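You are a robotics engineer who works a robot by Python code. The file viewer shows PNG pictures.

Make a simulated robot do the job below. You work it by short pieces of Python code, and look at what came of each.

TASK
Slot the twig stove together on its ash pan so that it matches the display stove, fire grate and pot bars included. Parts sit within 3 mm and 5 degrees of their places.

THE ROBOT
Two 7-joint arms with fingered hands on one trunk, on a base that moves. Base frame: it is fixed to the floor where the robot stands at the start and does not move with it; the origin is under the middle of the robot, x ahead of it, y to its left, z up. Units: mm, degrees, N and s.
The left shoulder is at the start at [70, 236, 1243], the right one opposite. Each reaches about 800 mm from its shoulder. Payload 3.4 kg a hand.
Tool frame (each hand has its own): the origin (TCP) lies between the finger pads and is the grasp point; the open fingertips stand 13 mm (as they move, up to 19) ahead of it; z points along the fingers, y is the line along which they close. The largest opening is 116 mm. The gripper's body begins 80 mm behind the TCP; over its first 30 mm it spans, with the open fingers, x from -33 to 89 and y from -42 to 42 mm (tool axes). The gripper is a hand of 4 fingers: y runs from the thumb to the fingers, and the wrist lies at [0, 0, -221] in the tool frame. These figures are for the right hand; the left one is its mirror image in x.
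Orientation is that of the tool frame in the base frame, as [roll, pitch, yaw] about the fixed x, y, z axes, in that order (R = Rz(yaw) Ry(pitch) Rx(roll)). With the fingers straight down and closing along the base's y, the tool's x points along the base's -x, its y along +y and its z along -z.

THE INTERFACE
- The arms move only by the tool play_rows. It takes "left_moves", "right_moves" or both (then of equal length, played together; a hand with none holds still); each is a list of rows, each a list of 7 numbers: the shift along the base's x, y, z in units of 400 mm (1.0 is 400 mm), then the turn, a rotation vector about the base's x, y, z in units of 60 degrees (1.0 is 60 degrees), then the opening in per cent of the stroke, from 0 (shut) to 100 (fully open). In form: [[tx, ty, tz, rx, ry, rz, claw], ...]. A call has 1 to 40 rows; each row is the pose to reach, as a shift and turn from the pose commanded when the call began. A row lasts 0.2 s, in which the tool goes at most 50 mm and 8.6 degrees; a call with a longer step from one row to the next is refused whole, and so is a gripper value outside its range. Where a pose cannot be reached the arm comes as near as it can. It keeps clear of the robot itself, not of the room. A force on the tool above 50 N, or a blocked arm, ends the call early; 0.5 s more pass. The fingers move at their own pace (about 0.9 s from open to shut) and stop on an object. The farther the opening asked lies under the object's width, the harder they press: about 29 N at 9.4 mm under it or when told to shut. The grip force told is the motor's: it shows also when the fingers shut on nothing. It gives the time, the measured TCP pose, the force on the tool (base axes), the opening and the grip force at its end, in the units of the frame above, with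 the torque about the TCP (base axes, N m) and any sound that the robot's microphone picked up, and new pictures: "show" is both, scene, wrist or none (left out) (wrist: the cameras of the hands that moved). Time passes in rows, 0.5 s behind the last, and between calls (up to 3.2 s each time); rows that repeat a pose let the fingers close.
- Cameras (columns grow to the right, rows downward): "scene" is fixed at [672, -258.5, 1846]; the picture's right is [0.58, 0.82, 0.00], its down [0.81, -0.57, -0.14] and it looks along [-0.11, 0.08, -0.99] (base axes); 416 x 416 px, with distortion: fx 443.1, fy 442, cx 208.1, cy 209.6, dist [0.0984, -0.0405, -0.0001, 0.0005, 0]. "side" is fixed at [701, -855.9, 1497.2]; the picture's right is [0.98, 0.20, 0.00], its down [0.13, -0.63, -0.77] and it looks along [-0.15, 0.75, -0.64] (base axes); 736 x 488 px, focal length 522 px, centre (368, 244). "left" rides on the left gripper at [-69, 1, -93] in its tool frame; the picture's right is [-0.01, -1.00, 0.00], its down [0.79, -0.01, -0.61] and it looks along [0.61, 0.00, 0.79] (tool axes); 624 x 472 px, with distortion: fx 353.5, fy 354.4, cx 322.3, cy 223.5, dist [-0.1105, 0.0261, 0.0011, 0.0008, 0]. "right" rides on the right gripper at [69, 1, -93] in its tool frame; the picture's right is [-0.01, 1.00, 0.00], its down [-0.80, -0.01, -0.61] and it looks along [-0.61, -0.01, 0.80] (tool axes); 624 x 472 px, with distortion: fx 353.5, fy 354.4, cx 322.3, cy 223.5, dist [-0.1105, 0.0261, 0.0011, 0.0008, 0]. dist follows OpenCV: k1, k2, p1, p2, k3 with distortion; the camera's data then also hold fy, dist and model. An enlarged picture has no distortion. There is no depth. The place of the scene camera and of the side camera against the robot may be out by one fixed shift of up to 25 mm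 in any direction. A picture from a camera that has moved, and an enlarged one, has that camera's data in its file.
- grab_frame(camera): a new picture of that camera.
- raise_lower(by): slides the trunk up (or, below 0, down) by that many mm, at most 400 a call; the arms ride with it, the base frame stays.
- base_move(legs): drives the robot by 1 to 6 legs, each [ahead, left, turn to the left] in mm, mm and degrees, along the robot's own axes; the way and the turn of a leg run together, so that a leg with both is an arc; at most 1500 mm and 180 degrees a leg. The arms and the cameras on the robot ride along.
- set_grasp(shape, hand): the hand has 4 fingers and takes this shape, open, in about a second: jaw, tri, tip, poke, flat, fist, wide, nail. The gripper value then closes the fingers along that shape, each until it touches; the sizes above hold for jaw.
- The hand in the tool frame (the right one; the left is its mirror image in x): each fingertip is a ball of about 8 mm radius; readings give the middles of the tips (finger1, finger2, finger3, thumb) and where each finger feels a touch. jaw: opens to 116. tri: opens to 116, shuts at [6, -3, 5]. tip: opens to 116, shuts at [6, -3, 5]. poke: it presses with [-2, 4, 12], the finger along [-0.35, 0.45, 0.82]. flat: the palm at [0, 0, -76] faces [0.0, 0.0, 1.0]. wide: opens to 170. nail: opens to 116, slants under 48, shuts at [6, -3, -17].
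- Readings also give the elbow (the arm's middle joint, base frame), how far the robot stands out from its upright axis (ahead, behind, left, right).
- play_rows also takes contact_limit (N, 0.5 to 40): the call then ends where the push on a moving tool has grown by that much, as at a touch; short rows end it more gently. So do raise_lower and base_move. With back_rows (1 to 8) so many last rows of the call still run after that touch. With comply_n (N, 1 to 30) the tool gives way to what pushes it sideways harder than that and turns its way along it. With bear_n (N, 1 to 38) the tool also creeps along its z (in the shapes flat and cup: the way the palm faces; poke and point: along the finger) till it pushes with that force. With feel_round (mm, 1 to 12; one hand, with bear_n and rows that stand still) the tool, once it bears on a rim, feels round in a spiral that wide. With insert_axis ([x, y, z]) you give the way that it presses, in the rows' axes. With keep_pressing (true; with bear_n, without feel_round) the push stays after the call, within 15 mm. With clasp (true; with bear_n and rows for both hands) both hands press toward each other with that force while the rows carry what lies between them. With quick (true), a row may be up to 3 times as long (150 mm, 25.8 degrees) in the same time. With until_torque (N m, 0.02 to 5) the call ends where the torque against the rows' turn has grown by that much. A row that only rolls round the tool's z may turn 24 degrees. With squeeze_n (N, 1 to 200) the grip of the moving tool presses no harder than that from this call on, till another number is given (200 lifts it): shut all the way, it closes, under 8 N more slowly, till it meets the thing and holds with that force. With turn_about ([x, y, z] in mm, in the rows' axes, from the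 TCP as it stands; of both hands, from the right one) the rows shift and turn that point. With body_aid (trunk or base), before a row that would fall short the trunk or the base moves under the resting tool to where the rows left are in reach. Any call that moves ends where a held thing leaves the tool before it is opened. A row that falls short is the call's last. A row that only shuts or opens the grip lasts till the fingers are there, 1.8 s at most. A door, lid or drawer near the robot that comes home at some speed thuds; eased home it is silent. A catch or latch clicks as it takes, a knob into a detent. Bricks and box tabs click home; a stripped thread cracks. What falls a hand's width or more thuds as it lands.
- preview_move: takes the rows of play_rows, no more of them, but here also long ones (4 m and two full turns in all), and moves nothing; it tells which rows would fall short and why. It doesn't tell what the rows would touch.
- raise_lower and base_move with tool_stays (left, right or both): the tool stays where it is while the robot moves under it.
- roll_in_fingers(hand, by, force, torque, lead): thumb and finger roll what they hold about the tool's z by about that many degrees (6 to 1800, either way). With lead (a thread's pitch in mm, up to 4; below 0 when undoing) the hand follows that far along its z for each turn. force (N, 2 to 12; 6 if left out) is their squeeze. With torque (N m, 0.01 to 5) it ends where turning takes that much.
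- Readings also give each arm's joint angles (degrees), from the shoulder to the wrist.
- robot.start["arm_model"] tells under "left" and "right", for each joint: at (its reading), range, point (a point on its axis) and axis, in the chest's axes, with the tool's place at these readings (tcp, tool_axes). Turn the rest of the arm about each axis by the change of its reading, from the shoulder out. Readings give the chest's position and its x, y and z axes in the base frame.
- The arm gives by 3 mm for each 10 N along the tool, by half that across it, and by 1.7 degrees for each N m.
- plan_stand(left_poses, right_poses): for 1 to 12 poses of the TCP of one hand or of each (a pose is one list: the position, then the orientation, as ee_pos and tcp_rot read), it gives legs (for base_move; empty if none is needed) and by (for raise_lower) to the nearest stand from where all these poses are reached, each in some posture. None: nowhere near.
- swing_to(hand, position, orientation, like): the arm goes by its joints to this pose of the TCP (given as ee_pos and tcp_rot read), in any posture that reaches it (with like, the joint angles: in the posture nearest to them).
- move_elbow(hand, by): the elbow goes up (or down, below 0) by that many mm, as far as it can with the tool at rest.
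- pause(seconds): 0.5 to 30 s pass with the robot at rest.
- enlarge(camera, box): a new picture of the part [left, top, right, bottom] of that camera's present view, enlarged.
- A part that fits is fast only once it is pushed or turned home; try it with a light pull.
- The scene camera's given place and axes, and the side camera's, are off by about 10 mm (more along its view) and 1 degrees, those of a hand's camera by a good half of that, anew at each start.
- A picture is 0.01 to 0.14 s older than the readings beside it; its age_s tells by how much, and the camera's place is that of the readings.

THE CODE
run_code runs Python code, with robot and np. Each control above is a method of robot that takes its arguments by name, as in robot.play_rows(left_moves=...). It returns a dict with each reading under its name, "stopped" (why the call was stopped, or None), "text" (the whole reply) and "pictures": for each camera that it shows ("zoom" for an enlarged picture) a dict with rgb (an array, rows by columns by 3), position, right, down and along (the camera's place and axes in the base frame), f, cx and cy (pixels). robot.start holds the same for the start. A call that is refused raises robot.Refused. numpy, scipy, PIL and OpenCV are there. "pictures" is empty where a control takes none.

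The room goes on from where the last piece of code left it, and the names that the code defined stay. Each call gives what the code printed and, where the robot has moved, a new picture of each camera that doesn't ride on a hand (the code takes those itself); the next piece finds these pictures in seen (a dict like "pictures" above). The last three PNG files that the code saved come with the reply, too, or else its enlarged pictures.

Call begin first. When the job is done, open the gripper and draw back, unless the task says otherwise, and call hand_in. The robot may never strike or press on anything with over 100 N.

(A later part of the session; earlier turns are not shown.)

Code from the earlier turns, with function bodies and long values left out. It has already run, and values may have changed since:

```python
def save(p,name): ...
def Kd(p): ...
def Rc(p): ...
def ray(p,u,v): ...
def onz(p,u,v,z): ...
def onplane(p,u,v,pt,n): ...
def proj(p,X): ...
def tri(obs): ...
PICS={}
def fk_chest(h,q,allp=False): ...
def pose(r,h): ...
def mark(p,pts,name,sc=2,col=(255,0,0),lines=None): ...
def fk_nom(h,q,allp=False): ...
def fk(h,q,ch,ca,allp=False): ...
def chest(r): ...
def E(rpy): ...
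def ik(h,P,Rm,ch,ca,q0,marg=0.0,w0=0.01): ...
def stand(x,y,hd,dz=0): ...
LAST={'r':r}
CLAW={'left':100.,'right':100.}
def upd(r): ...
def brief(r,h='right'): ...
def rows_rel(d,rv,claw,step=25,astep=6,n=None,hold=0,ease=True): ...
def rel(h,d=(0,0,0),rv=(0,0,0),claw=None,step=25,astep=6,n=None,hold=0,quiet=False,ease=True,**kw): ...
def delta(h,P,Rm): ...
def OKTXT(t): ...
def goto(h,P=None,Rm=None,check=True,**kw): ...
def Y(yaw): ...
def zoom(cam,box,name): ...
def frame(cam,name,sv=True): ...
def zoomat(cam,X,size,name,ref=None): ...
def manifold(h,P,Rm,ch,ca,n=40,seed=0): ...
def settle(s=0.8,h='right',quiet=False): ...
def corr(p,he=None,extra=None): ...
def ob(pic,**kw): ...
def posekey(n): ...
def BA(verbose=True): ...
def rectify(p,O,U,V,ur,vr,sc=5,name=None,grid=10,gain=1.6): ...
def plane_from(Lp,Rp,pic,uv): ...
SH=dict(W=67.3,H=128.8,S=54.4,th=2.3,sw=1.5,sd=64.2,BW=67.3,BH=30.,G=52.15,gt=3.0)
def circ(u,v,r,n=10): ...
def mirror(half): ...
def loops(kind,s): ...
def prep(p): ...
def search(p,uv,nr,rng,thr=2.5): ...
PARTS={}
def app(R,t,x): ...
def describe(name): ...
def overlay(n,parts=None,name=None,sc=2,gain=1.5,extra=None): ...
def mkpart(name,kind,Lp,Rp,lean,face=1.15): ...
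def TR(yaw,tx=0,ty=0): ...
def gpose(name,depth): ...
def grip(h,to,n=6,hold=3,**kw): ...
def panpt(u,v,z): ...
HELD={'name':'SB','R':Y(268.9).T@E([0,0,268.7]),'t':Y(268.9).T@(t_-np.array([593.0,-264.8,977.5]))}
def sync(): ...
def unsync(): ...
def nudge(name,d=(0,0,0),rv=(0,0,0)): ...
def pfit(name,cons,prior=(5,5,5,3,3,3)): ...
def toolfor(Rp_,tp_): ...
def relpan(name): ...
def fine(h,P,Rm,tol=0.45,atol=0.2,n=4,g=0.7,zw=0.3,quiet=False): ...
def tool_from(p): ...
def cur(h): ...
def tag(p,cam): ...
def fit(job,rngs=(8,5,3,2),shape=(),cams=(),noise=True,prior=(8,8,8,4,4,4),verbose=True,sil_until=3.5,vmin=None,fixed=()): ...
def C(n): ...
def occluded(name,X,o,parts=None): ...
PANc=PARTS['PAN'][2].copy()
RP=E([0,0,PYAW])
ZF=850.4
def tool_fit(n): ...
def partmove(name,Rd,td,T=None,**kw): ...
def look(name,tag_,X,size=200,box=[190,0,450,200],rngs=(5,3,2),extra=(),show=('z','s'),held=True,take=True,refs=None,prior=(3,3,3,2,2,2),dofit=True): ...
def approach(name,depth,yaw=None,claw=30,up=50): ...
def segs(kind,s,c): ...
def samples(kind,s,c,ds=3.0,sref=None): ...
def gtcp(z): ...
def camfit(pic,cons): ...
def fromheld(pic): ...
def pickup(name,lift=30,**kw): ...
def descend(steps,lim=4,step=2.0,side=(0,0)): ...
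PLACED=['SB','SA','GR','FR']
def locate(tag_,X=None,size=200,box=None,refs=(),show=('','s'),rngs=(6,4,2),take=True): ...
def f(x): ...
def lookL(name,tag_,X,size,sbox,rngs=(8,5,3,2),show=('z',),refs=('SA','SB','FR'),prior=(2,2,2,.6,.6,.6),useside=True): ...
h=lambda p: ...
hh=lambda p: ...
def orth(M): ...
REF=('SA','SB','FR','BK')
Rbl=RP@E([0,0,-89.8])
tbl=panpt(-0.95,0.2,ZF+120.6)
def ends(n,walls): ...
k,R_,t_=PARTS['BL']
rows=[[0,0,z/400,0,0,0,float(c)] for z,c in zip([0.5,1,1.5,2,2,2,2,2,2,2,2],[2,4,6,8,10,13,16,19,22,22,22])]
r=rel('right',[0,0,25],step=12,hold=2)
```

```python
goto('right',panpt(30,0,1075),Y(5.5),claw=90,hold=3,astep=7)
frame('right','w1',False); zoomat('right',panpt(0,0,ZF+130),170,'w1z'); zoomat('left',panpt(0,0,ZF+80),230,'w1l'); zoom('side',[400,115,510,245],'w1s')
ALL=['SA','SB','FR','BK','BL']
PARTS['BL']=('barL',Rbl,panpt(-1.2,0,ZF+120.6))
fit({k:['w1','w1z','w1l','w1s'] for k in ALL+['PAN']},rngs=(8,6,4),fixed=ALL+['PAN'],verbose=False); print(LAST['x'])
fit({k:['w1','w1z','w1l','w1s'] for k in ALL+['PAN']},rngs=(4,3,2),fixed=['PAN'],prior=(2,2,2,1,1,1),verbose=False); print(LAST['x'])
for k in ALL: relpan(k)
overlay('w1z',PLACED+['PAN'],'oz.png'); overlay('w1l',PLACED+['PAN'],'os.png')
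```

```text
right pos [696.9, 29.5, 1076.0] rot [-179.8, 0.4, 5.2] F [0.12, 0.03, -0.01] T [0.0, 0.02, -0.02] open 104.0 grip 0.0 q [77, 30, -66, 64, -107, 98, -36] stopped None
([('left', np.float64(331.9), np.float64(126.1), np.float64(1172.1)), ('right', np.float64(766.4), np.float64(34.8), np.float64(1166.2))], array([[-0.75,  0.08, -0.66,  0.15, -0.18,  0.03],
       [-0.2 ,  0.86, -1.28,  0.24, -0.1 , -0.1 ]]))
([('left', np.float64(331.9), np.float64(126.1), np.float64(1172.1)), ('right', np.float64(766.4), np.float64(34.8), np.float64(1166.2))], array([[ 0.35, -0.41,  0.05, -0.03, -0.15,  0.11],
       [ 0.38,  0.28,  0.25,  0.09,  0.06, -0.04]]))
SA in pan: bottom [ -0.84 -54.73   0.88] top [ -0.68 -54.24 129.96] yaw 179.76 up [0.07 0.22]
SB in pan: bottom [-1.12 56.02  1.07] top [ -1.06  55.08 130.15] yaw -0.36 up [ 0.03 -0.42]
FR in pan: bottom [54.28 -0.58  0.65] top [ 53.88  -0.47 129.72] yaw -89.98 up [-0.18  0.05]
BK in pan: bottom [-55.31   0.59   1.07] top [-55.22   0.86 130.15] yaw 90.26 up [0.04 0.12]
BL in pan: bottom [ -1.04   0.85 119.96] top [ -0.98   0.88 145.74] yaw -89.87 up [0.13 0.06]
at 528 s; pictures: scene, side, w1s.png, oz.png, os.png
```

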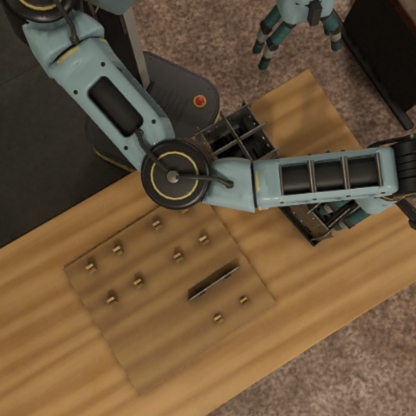

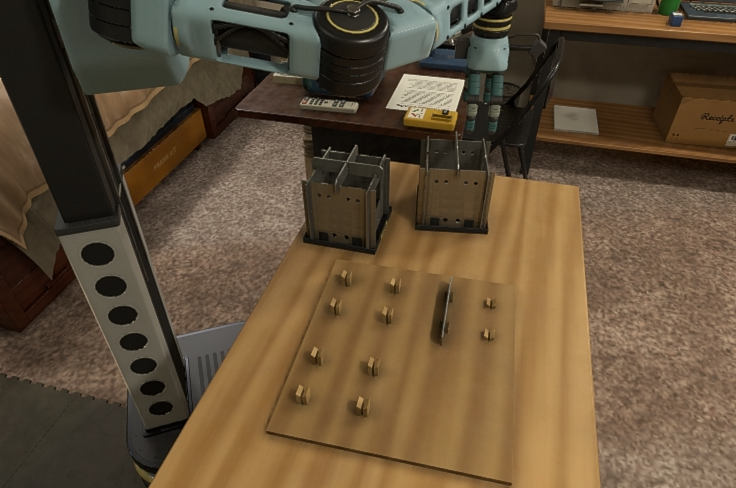

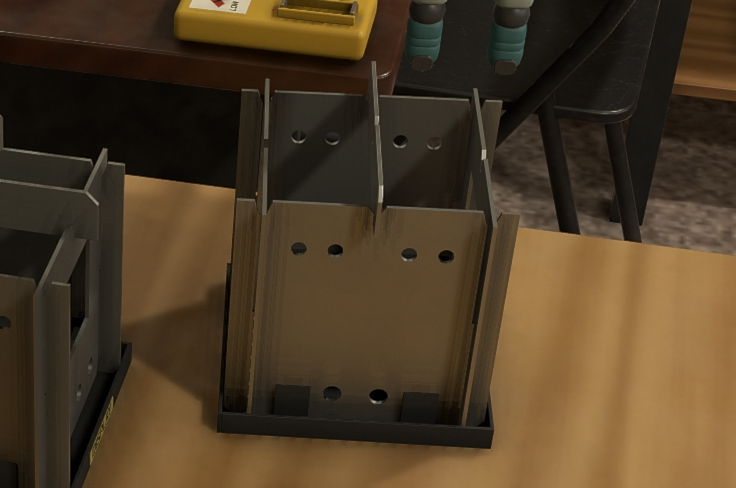

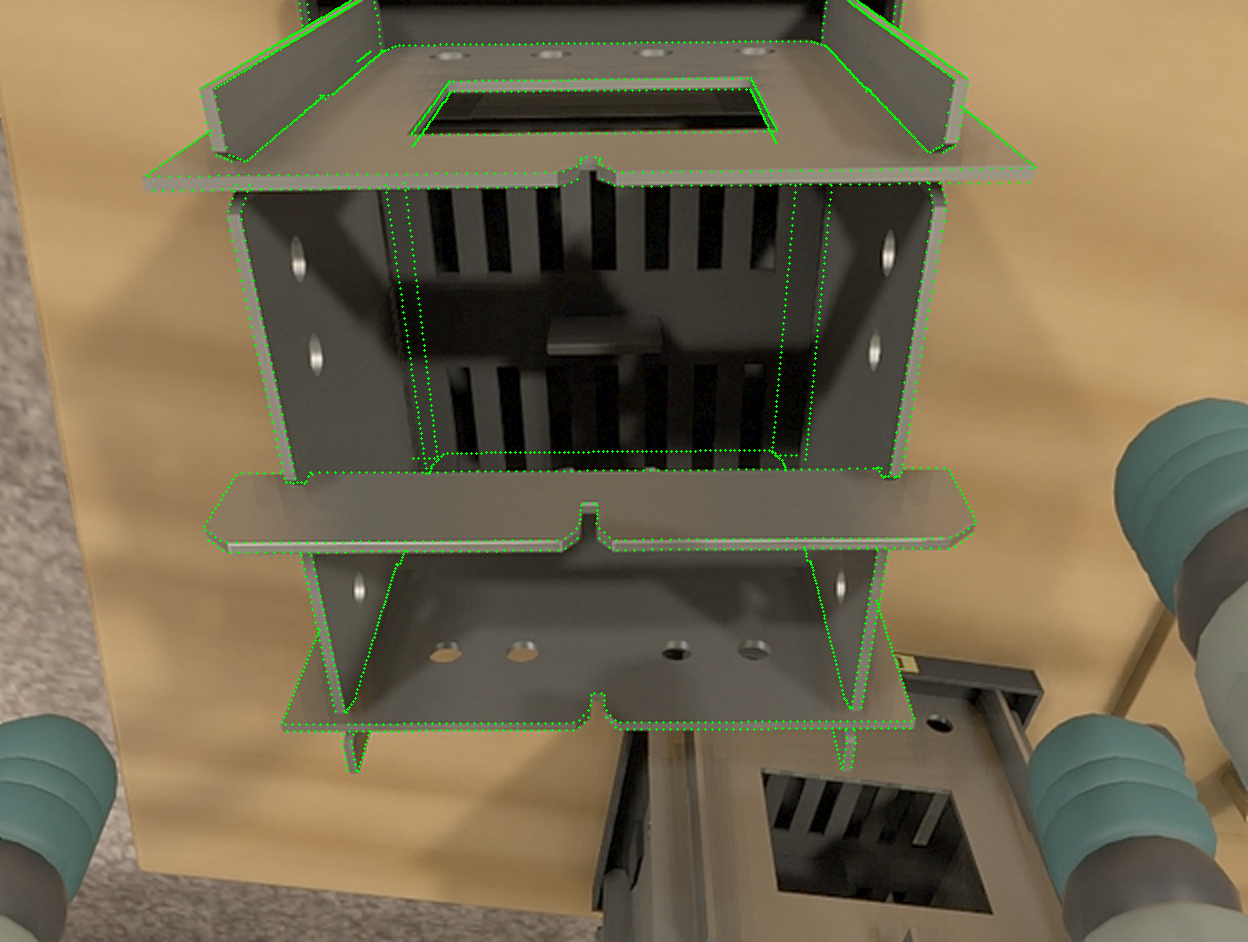

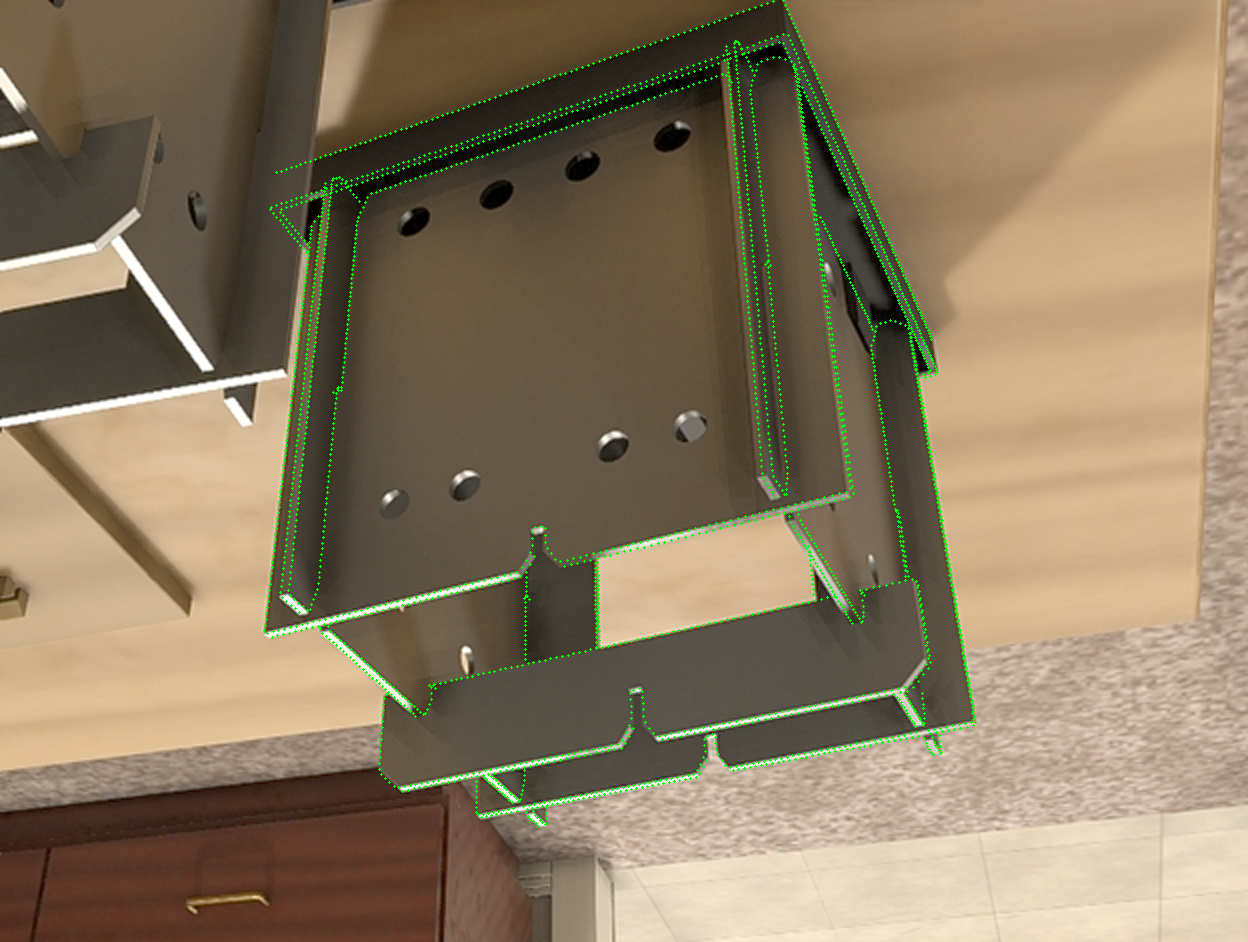

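```python
goto('right',[700,-150,1075],Y(-45),claw=25,hold=0,astep=7,quiet=True)
goto('right',[683,-266.5,1000],Y(-91.35),claw=25,hold=1,astep=7,quiet=True)
G,yw=approach('BU',3.4,claw=25,up=45)
frame('right','c2',False); zoom('right',[190,0,450,200],'c2z'); zoomat('side',np.array([683,-266,880.]),130,'c2s')
print(tool_from(PICS['c2'])[0])
fit({'BU':['c2','c2z']},rngs=(8,5,3,2),fixed=['BU'],verbose=False); T,A=tool_fit('c2'); print(T, A.T@(PARTS['BU'][2]-T))
overlay('c2',['BU'],'oz.png'); overlay('c2s',['BU'],'os.png')
```

```text
right pos [682.6, -266.8, 880.2] rot [179.9, -0.2, -91.1] F [-0.1, 0.03, 0.34] T [0.0, 0.03, 0.02] open 29.0 grip 0.0 q [39, 70, -61, 81, -102, 67, 40] stopped None
err [0.33 0.45 1.13] [ 0.21 -0.24 -0.37]
[ 682.67 -266.94  878.64]
[ 682.11 -266.94  878.65] [-0.53 -0.99 21.25]
at 538 s; pictures: scene, side, c2s.png, oz.png, os.png
```

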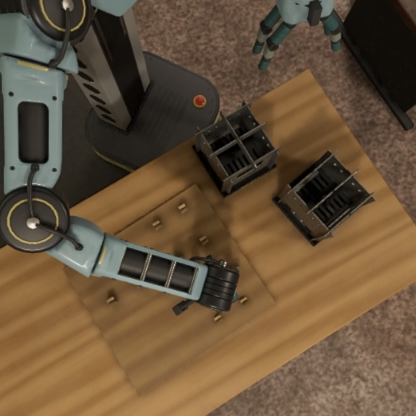

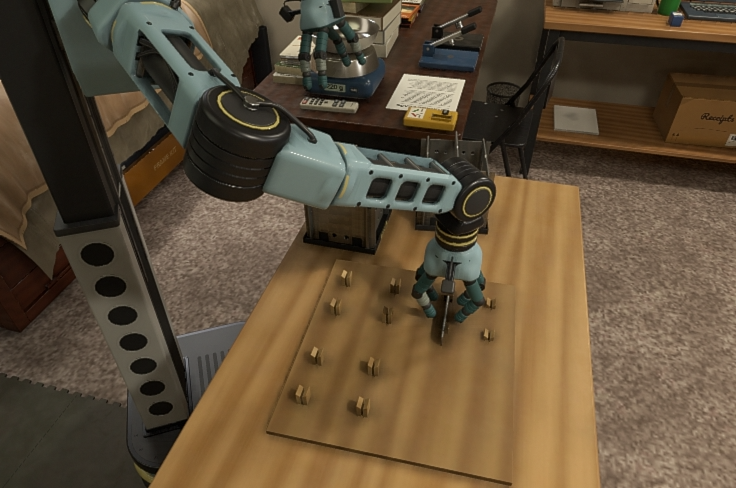

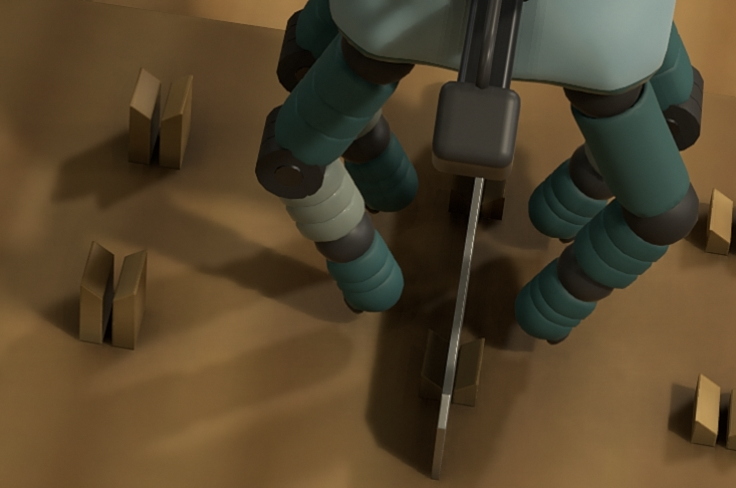

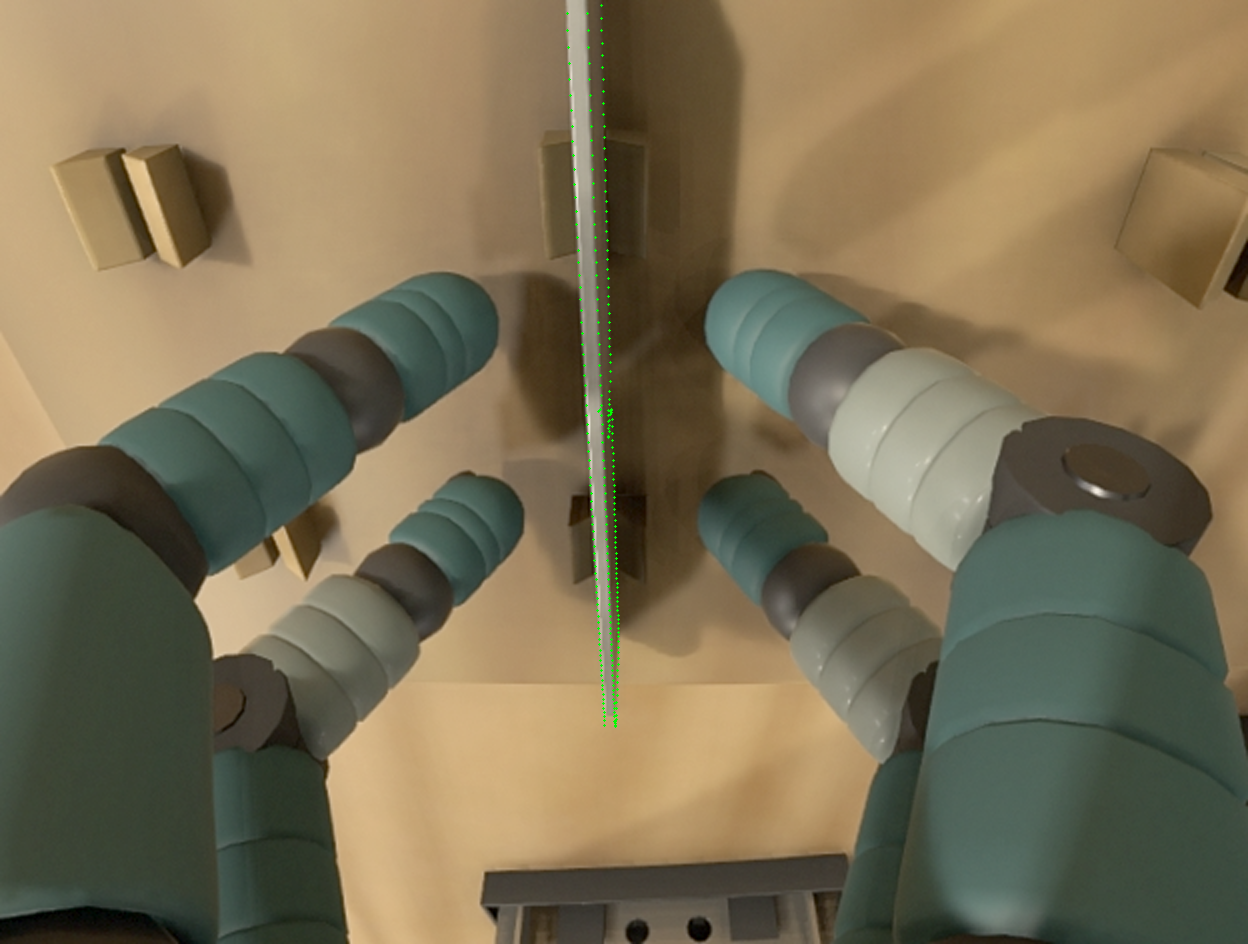

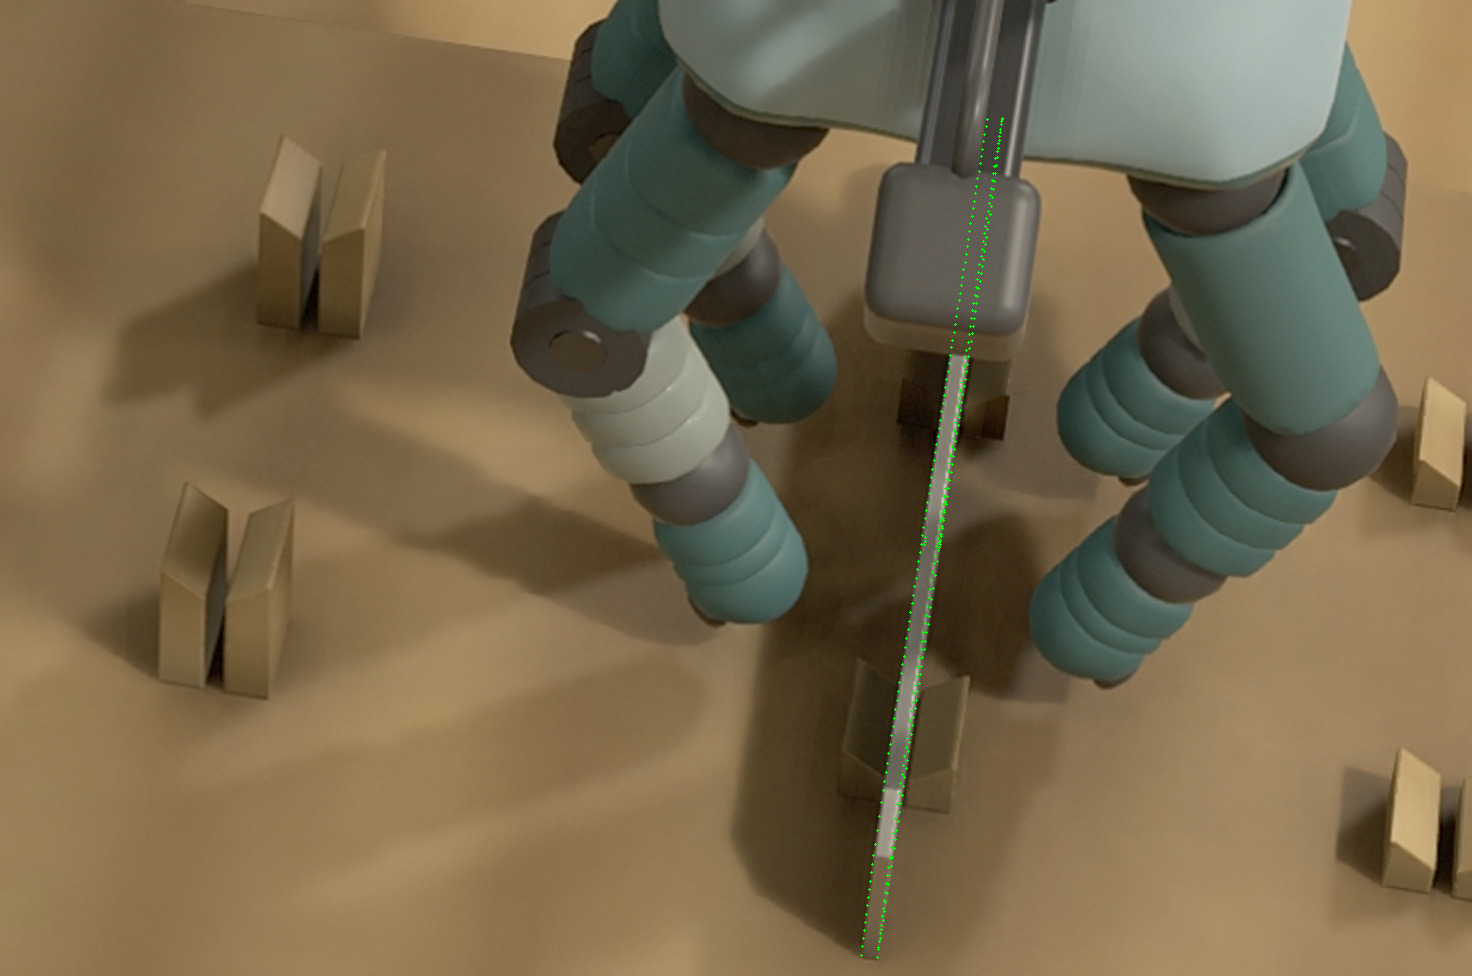

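```python
HELD.update(name='BU',R=orth([[1,-.025,0],[-.025,-1,-.05],[0,.05,-1]]),t=np.array([0,-0.7,19.6]))
r=grip('right',0,n=8,hold=3)
r=rel('right',[0,0,30],step=4,hold=3)
frame('right','c4',True); zoomat('side',np.array([683,-266,905.]),130,'c4s')
T,A=tool_from(PICS['c4']); PARTS['BU']=('barU',A@HELD['R'],T+A@HELD['t']); overlay('c4',['BU'],'oz.png'); overlay('c4s',['BU'],'os.png')
```

```text
right pos [682.7, -266.6, 880.1] rot [179.8, -0.2, -91.3] F [-0.15, 0.15, -0.03] T [0.01, -0.02, -0.05] open 10.8 grip 28.5 q [39, 70, -61, 81, -102, 67, 40] stopped None
   > right_touch: [[19.3, 0.1, 0.5], [-18.8, -1.0, 0.2], [-19.0, -1.7, 2.0], [18.5, -2.5, 1.1]]
  tips [[18.9, 3.7, 0.7], [-19.4, 3.8, 0.9], [-19.0, -7.3, 2.3], [19.2, -6.9, 0.6]]
right pos [682.2, -266.7, 910.9] rot [179.8, -0.2, -91.1] F [-0.23, 0.12, -0.35] T [0.02, -0.01, 0.02] open 10.7 grip 29.3 q [40, 73, -60, 85, -101, 70, 41] stopped None
   > right_touch: [[18.8, -1.2, 0.9], [-18.8, -0.6, 1.5], [-19.0, -2.2, 2.1], [18.9, -2.8, 0.8]]
at 544 s; pictures: scene, side, c4s.png, oz.png, os.png
```

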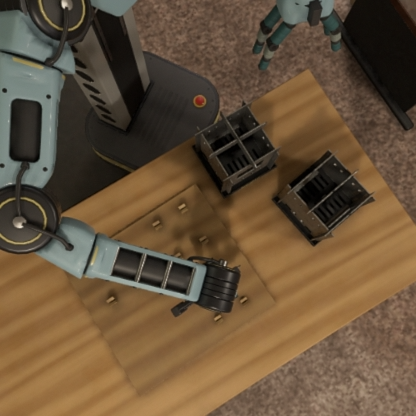

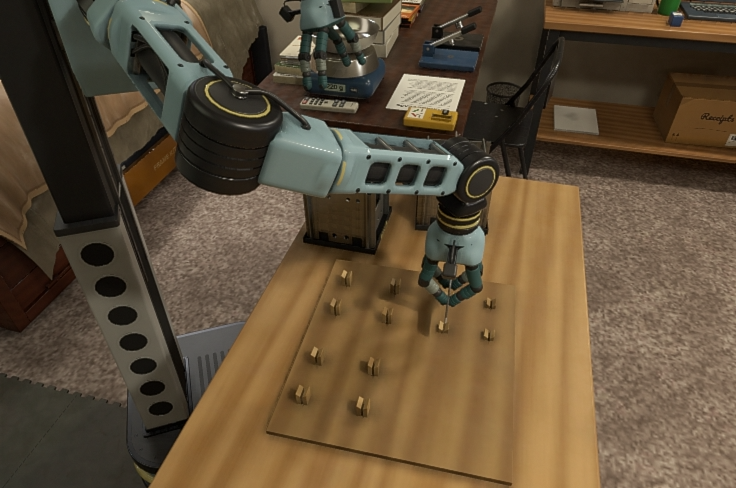

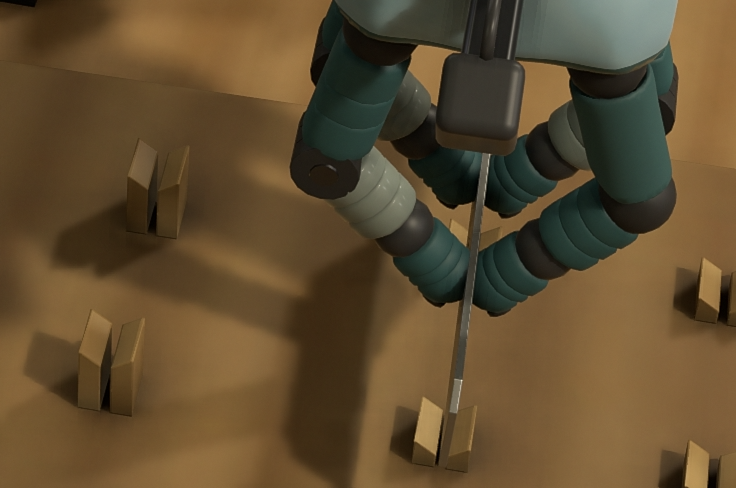

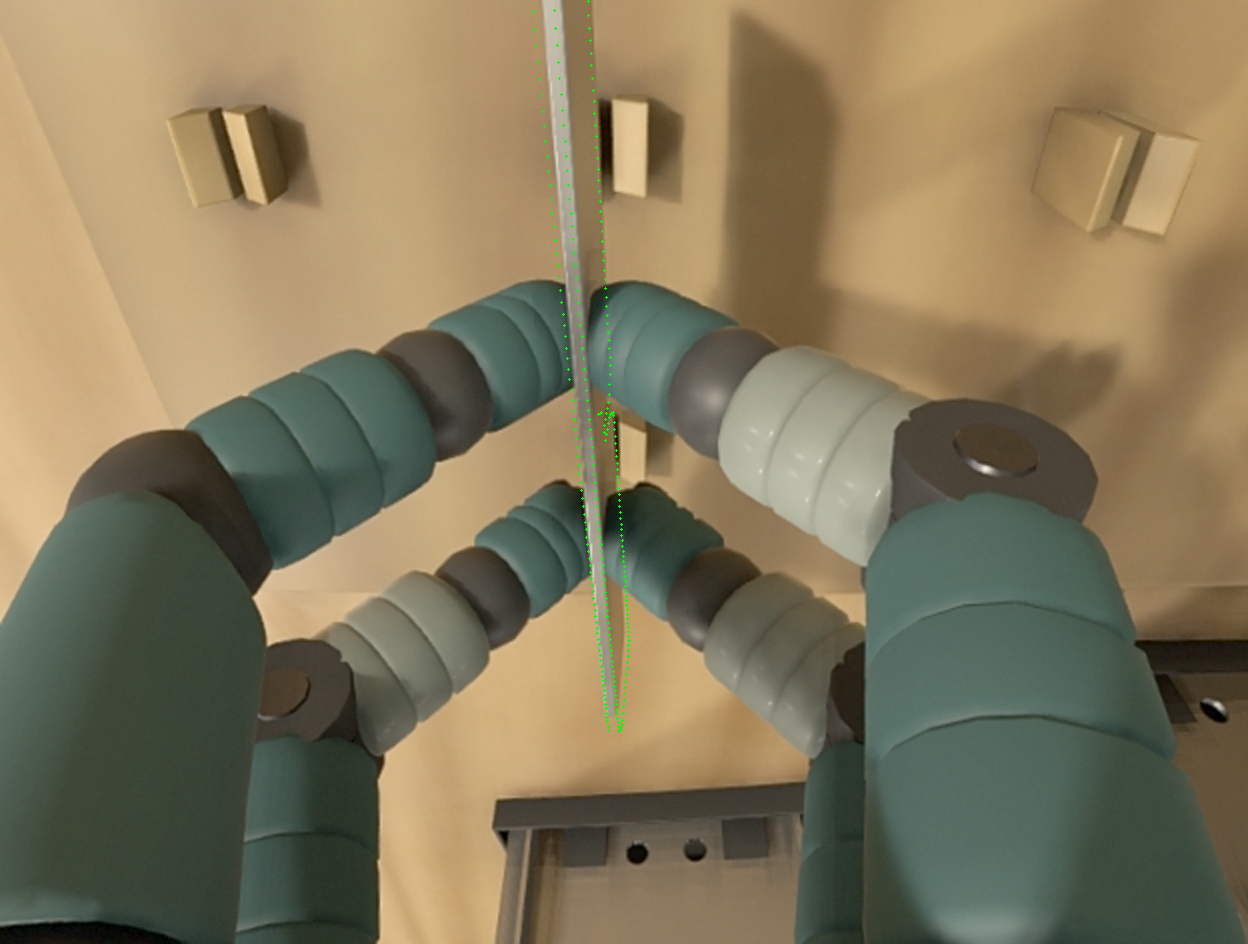

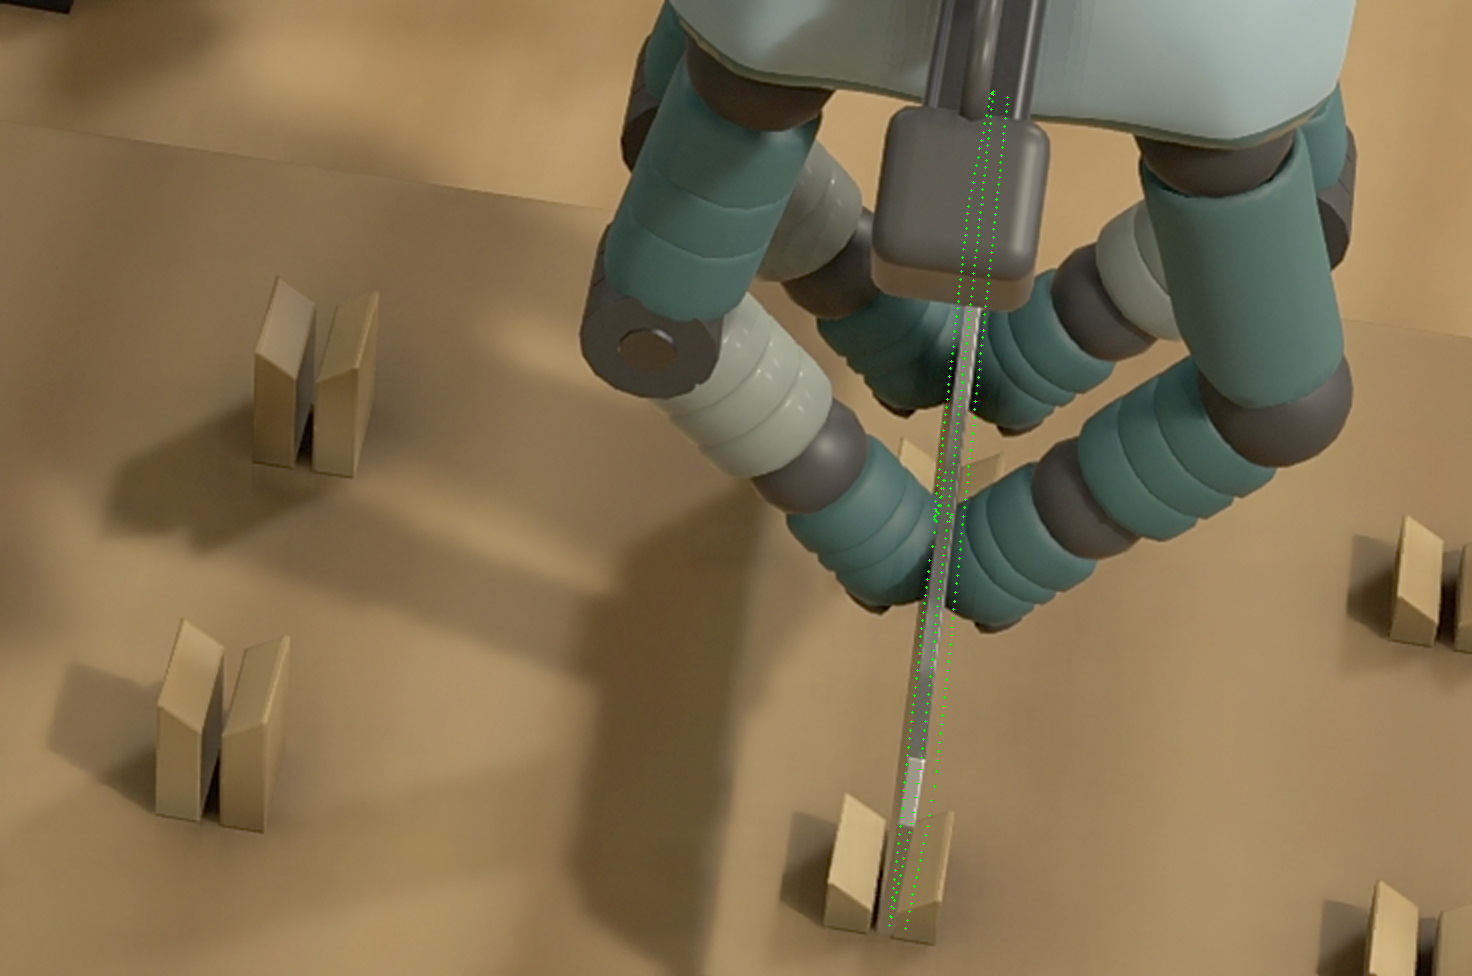

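```python
HELD.update(R=orth([[1,-.014,0],[-.014,-1,-.04],[0,.04,-1]]),t=np.array([1.,-0.6,20.]))
Rbu=RP@E([0,0,-0.6]); tbu=panpt(-1.0,0.4,ZF+120.2)
Tt,At=toolfor(Rbu,tbu+[0,0,42]); print(Tt)
goto('right',[683,-262,1060],None,step=20,hold=1,quiet=True)
goto('right',Tt+[0,0,30],At,step=22,astep=6,hold=1,quiet=True)
goto('right',Tt,At,step=8,hold=3)
frame('right','c5',False); T,A=tool_from(PICS['c5']); PARTS['BU']=('barU',A@HELD['R'],T+A@HELD['t']); relpan('BU')
zoom('right',[190,0,450,200],'c5r')
zoomat('left',panpt(0,0,ZF+150),150,'c5z'); zoom('side',[400,95,500,190],'c5s')
overlay('c5',PLACED+['BU'],'o2.png'); overlay('c5z',PLACED+['BU'],'o1.png'); overlay('c5s',PLACED+['BU'],'os.png')
```

```text
[ 665.69   25.62 1032.56]
right pos [666.6, 23.4, 1031.2] rot [-177.9, 0.1, 4.1] F [-0.5, -0.08, -0.58] T [0.02, -0.02, 0.01] open 10.7 grip 29.4 q [69, 36, -64, 76, -109, 94, -29] stopped None
   > right_touch: [[17.7, -0.6, 1.0], [-19.0, -0.2, 1.3], [-18.4, -1.9, 0.9], [19.2, -3.5, 1.5]]
BU in pan: bottom [  0.1    0.04 161.8 ] top [  0.19   0.11 187.57] yaw -0.55 up [0.2  0.15]
at 554 s; pictures: scene, side, o2.png, o1.png, os.png
```

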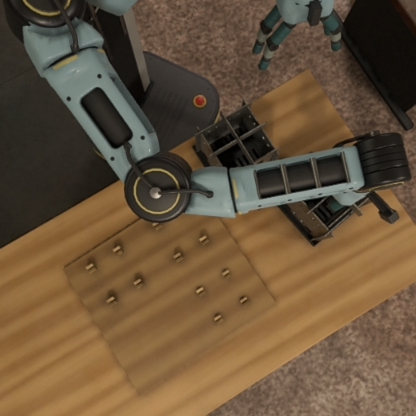

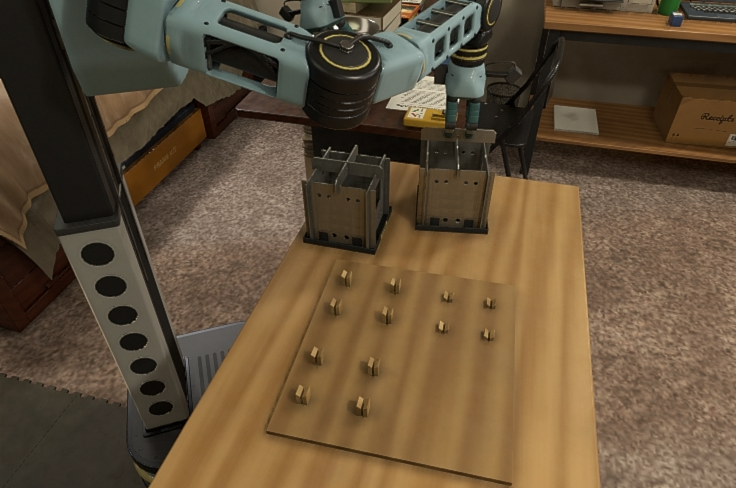

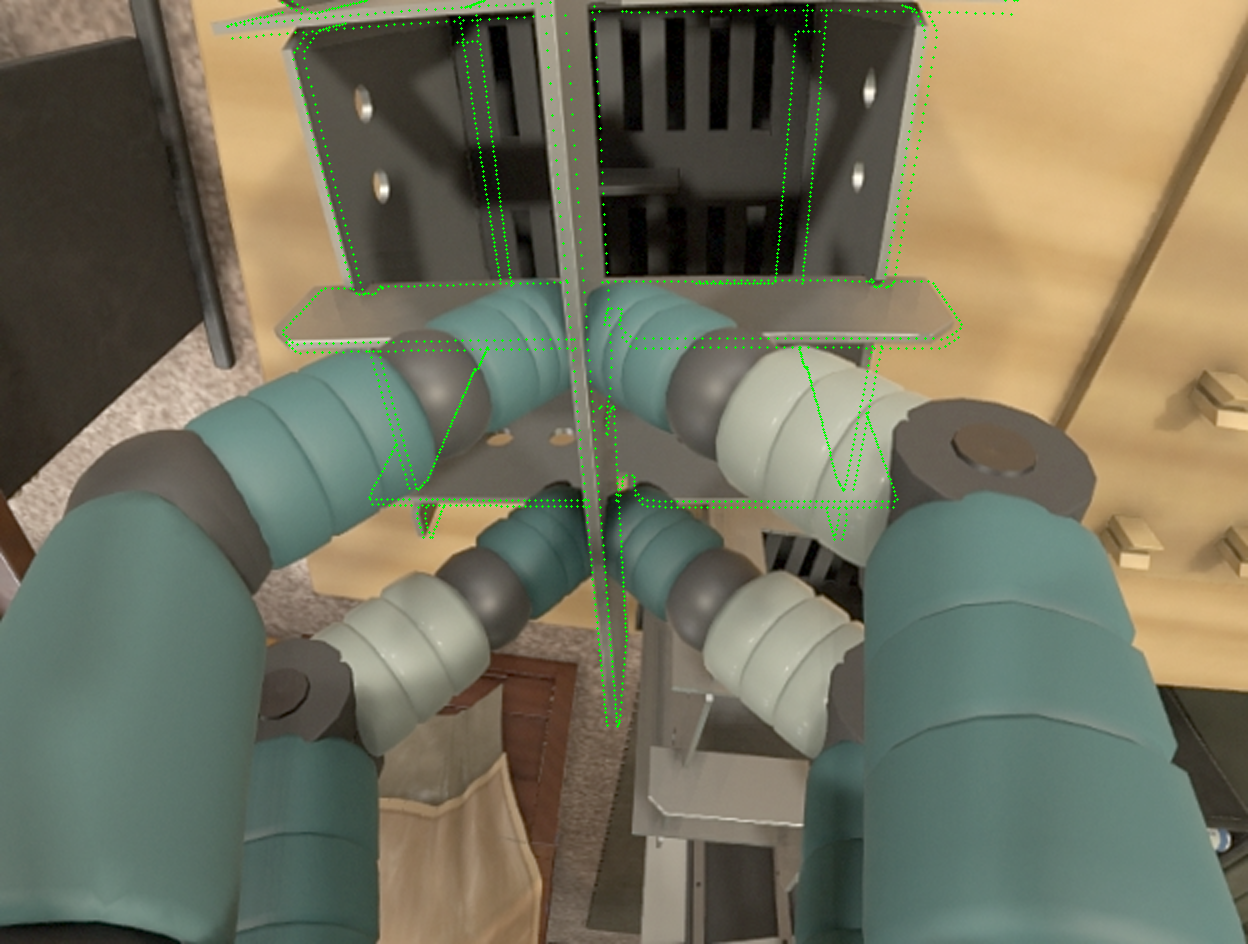

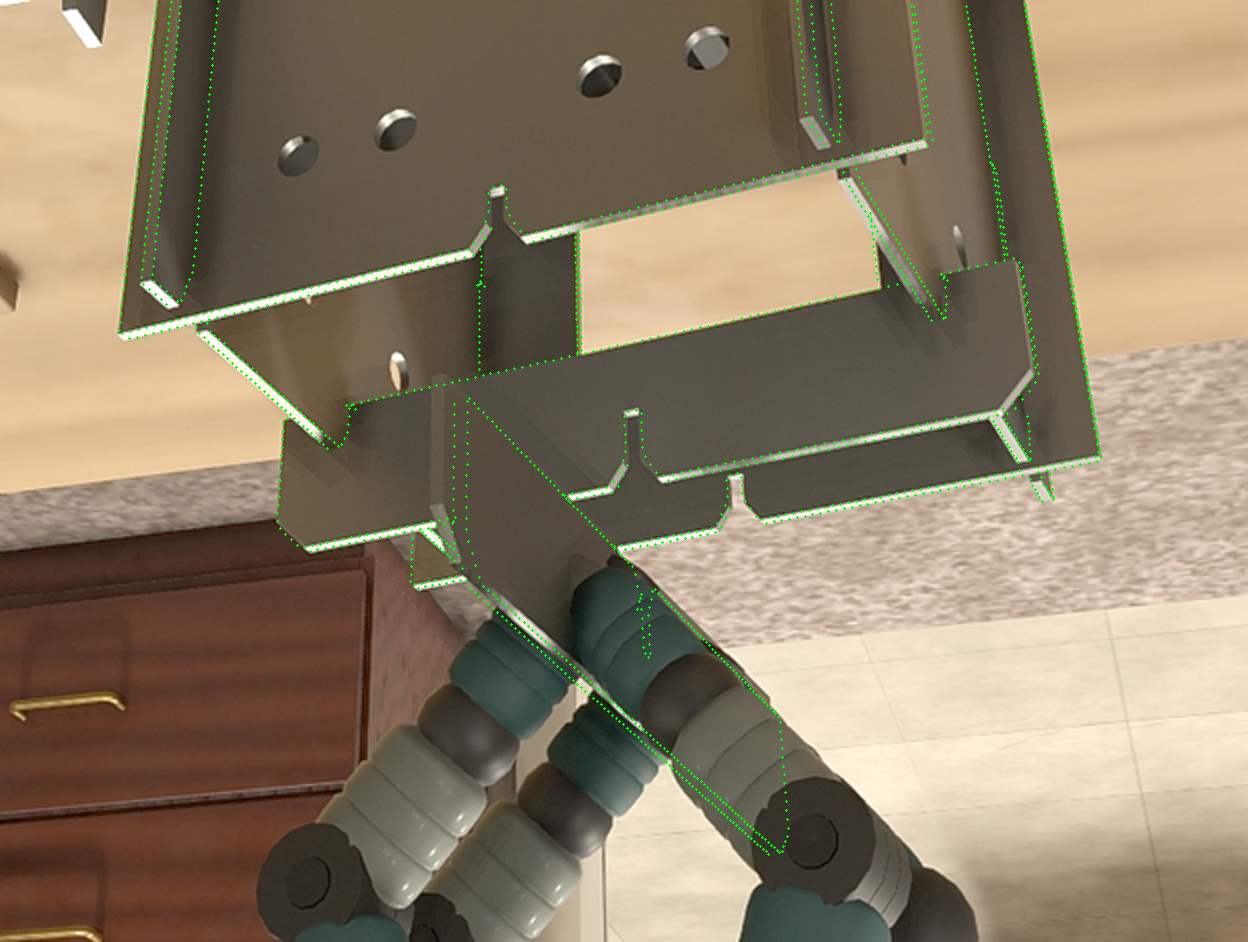

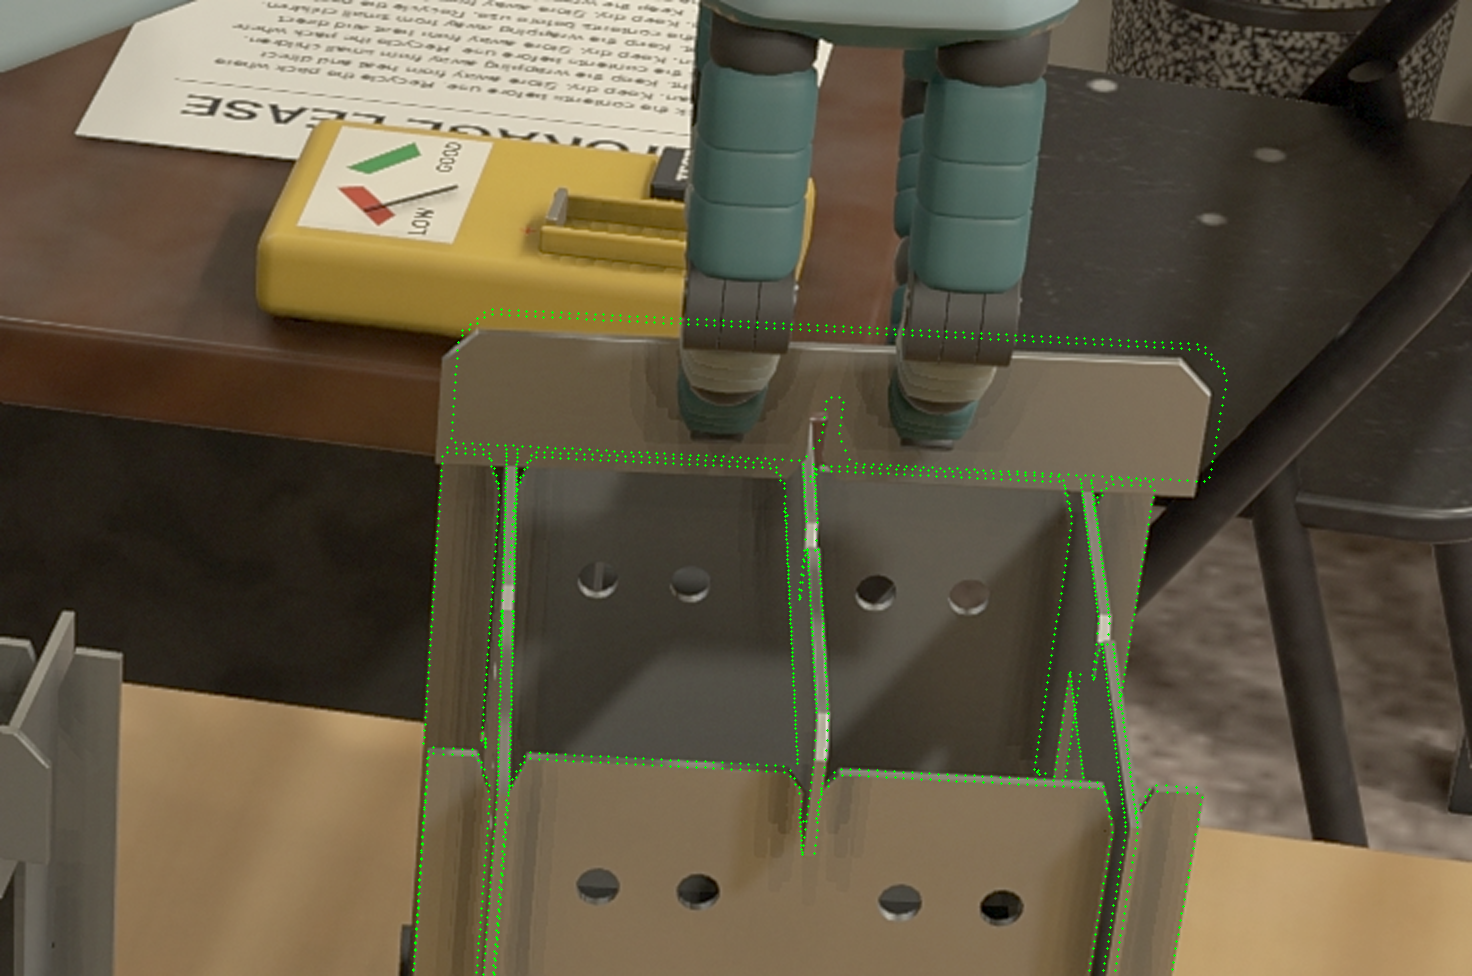

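```python
REF=('SA','SB','FR','BK','BL')
k,R_,t_=PARTS['BU']; PARTS['BU']=(k,R_,t_+RP@np.array([-2.8,-1.8,-2.0]))
fit({k:['c5','c5r','c5z'] for k in REF},rngs=(8,5,3),fixed=list(REF),verbose=False); print(LAST['x'])
fit({'BU':['c5z','c5s'],**{k:['c5z'] for k in REF}},rngs=(5,3,2),fixed=list(REF),prior=(2,2,2,1.5,1.5,1.5),verbose=False); relpan('BU')
fit({'BU':['c5z','c5s','c5','c5r'],**{k:['c5z','c5','c5r'] for k in REF}},rngs=(6,4,3,2),fixed=list(REF),prior=(2,2,2,1.5,1.5,1.5),verbose=False); relpan('BU'); print(LAST['x'])
T,A=tool_fit('c5'); k,R_,t_=PARTS['BU']; print(A.T@R_,A.T@(t_-T))
overlay('c5',PLACED+['BU'],'o2.png'); overlay('c5z',PLACED+['BU'],'o1.png'); overlay('c5s',PLACED+['BU'],'os.png')
```

```text
([('left', np.float64(331.9), np.float64(126.1), np.float64(1172.1)), ('right', np.float64(736.1), np.float64(25.8), np.float64(1123.9))], array([[ 1.22, -0.77, -0.46, -0.01, -0.05,  0.06],
       [ 1.27,  0.3 ,  0.43,  0.18, -0.11, -0.15]]))
BU in pan: bottom [ -2.26  -0.46 158.46] top [ -2.4   -0.16 184.23] yaw -0.60 up [-0.3   0.65]
BU in pan: bottom [ -2.28  -0.71 158.66] top [ -2.63  -1.29 184.42] yaw -1.23 up [-0.78 -1.3 ]
([('left', np.float64(331.9), np.float64(126.1), np.float64(1172.1)), ('right', np.float64(736.1), np.float64(25.8), np.float64(1123.9))], array([[ 0.87, -0.55, -0.25, -0.04, -0.09,  0.08],
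       [ 0.94,  0.55,  0.44,  0.08, -0.22, -0.18]]))
[[ 1.   -0.   -0.02]
 [-0.   -1.   -0.01]
 [-0.02  0.01 -1.  ]] [-0.48 -1.16 23.18]
at 554 s; pictures: o2.png, o1.png, os.png
```

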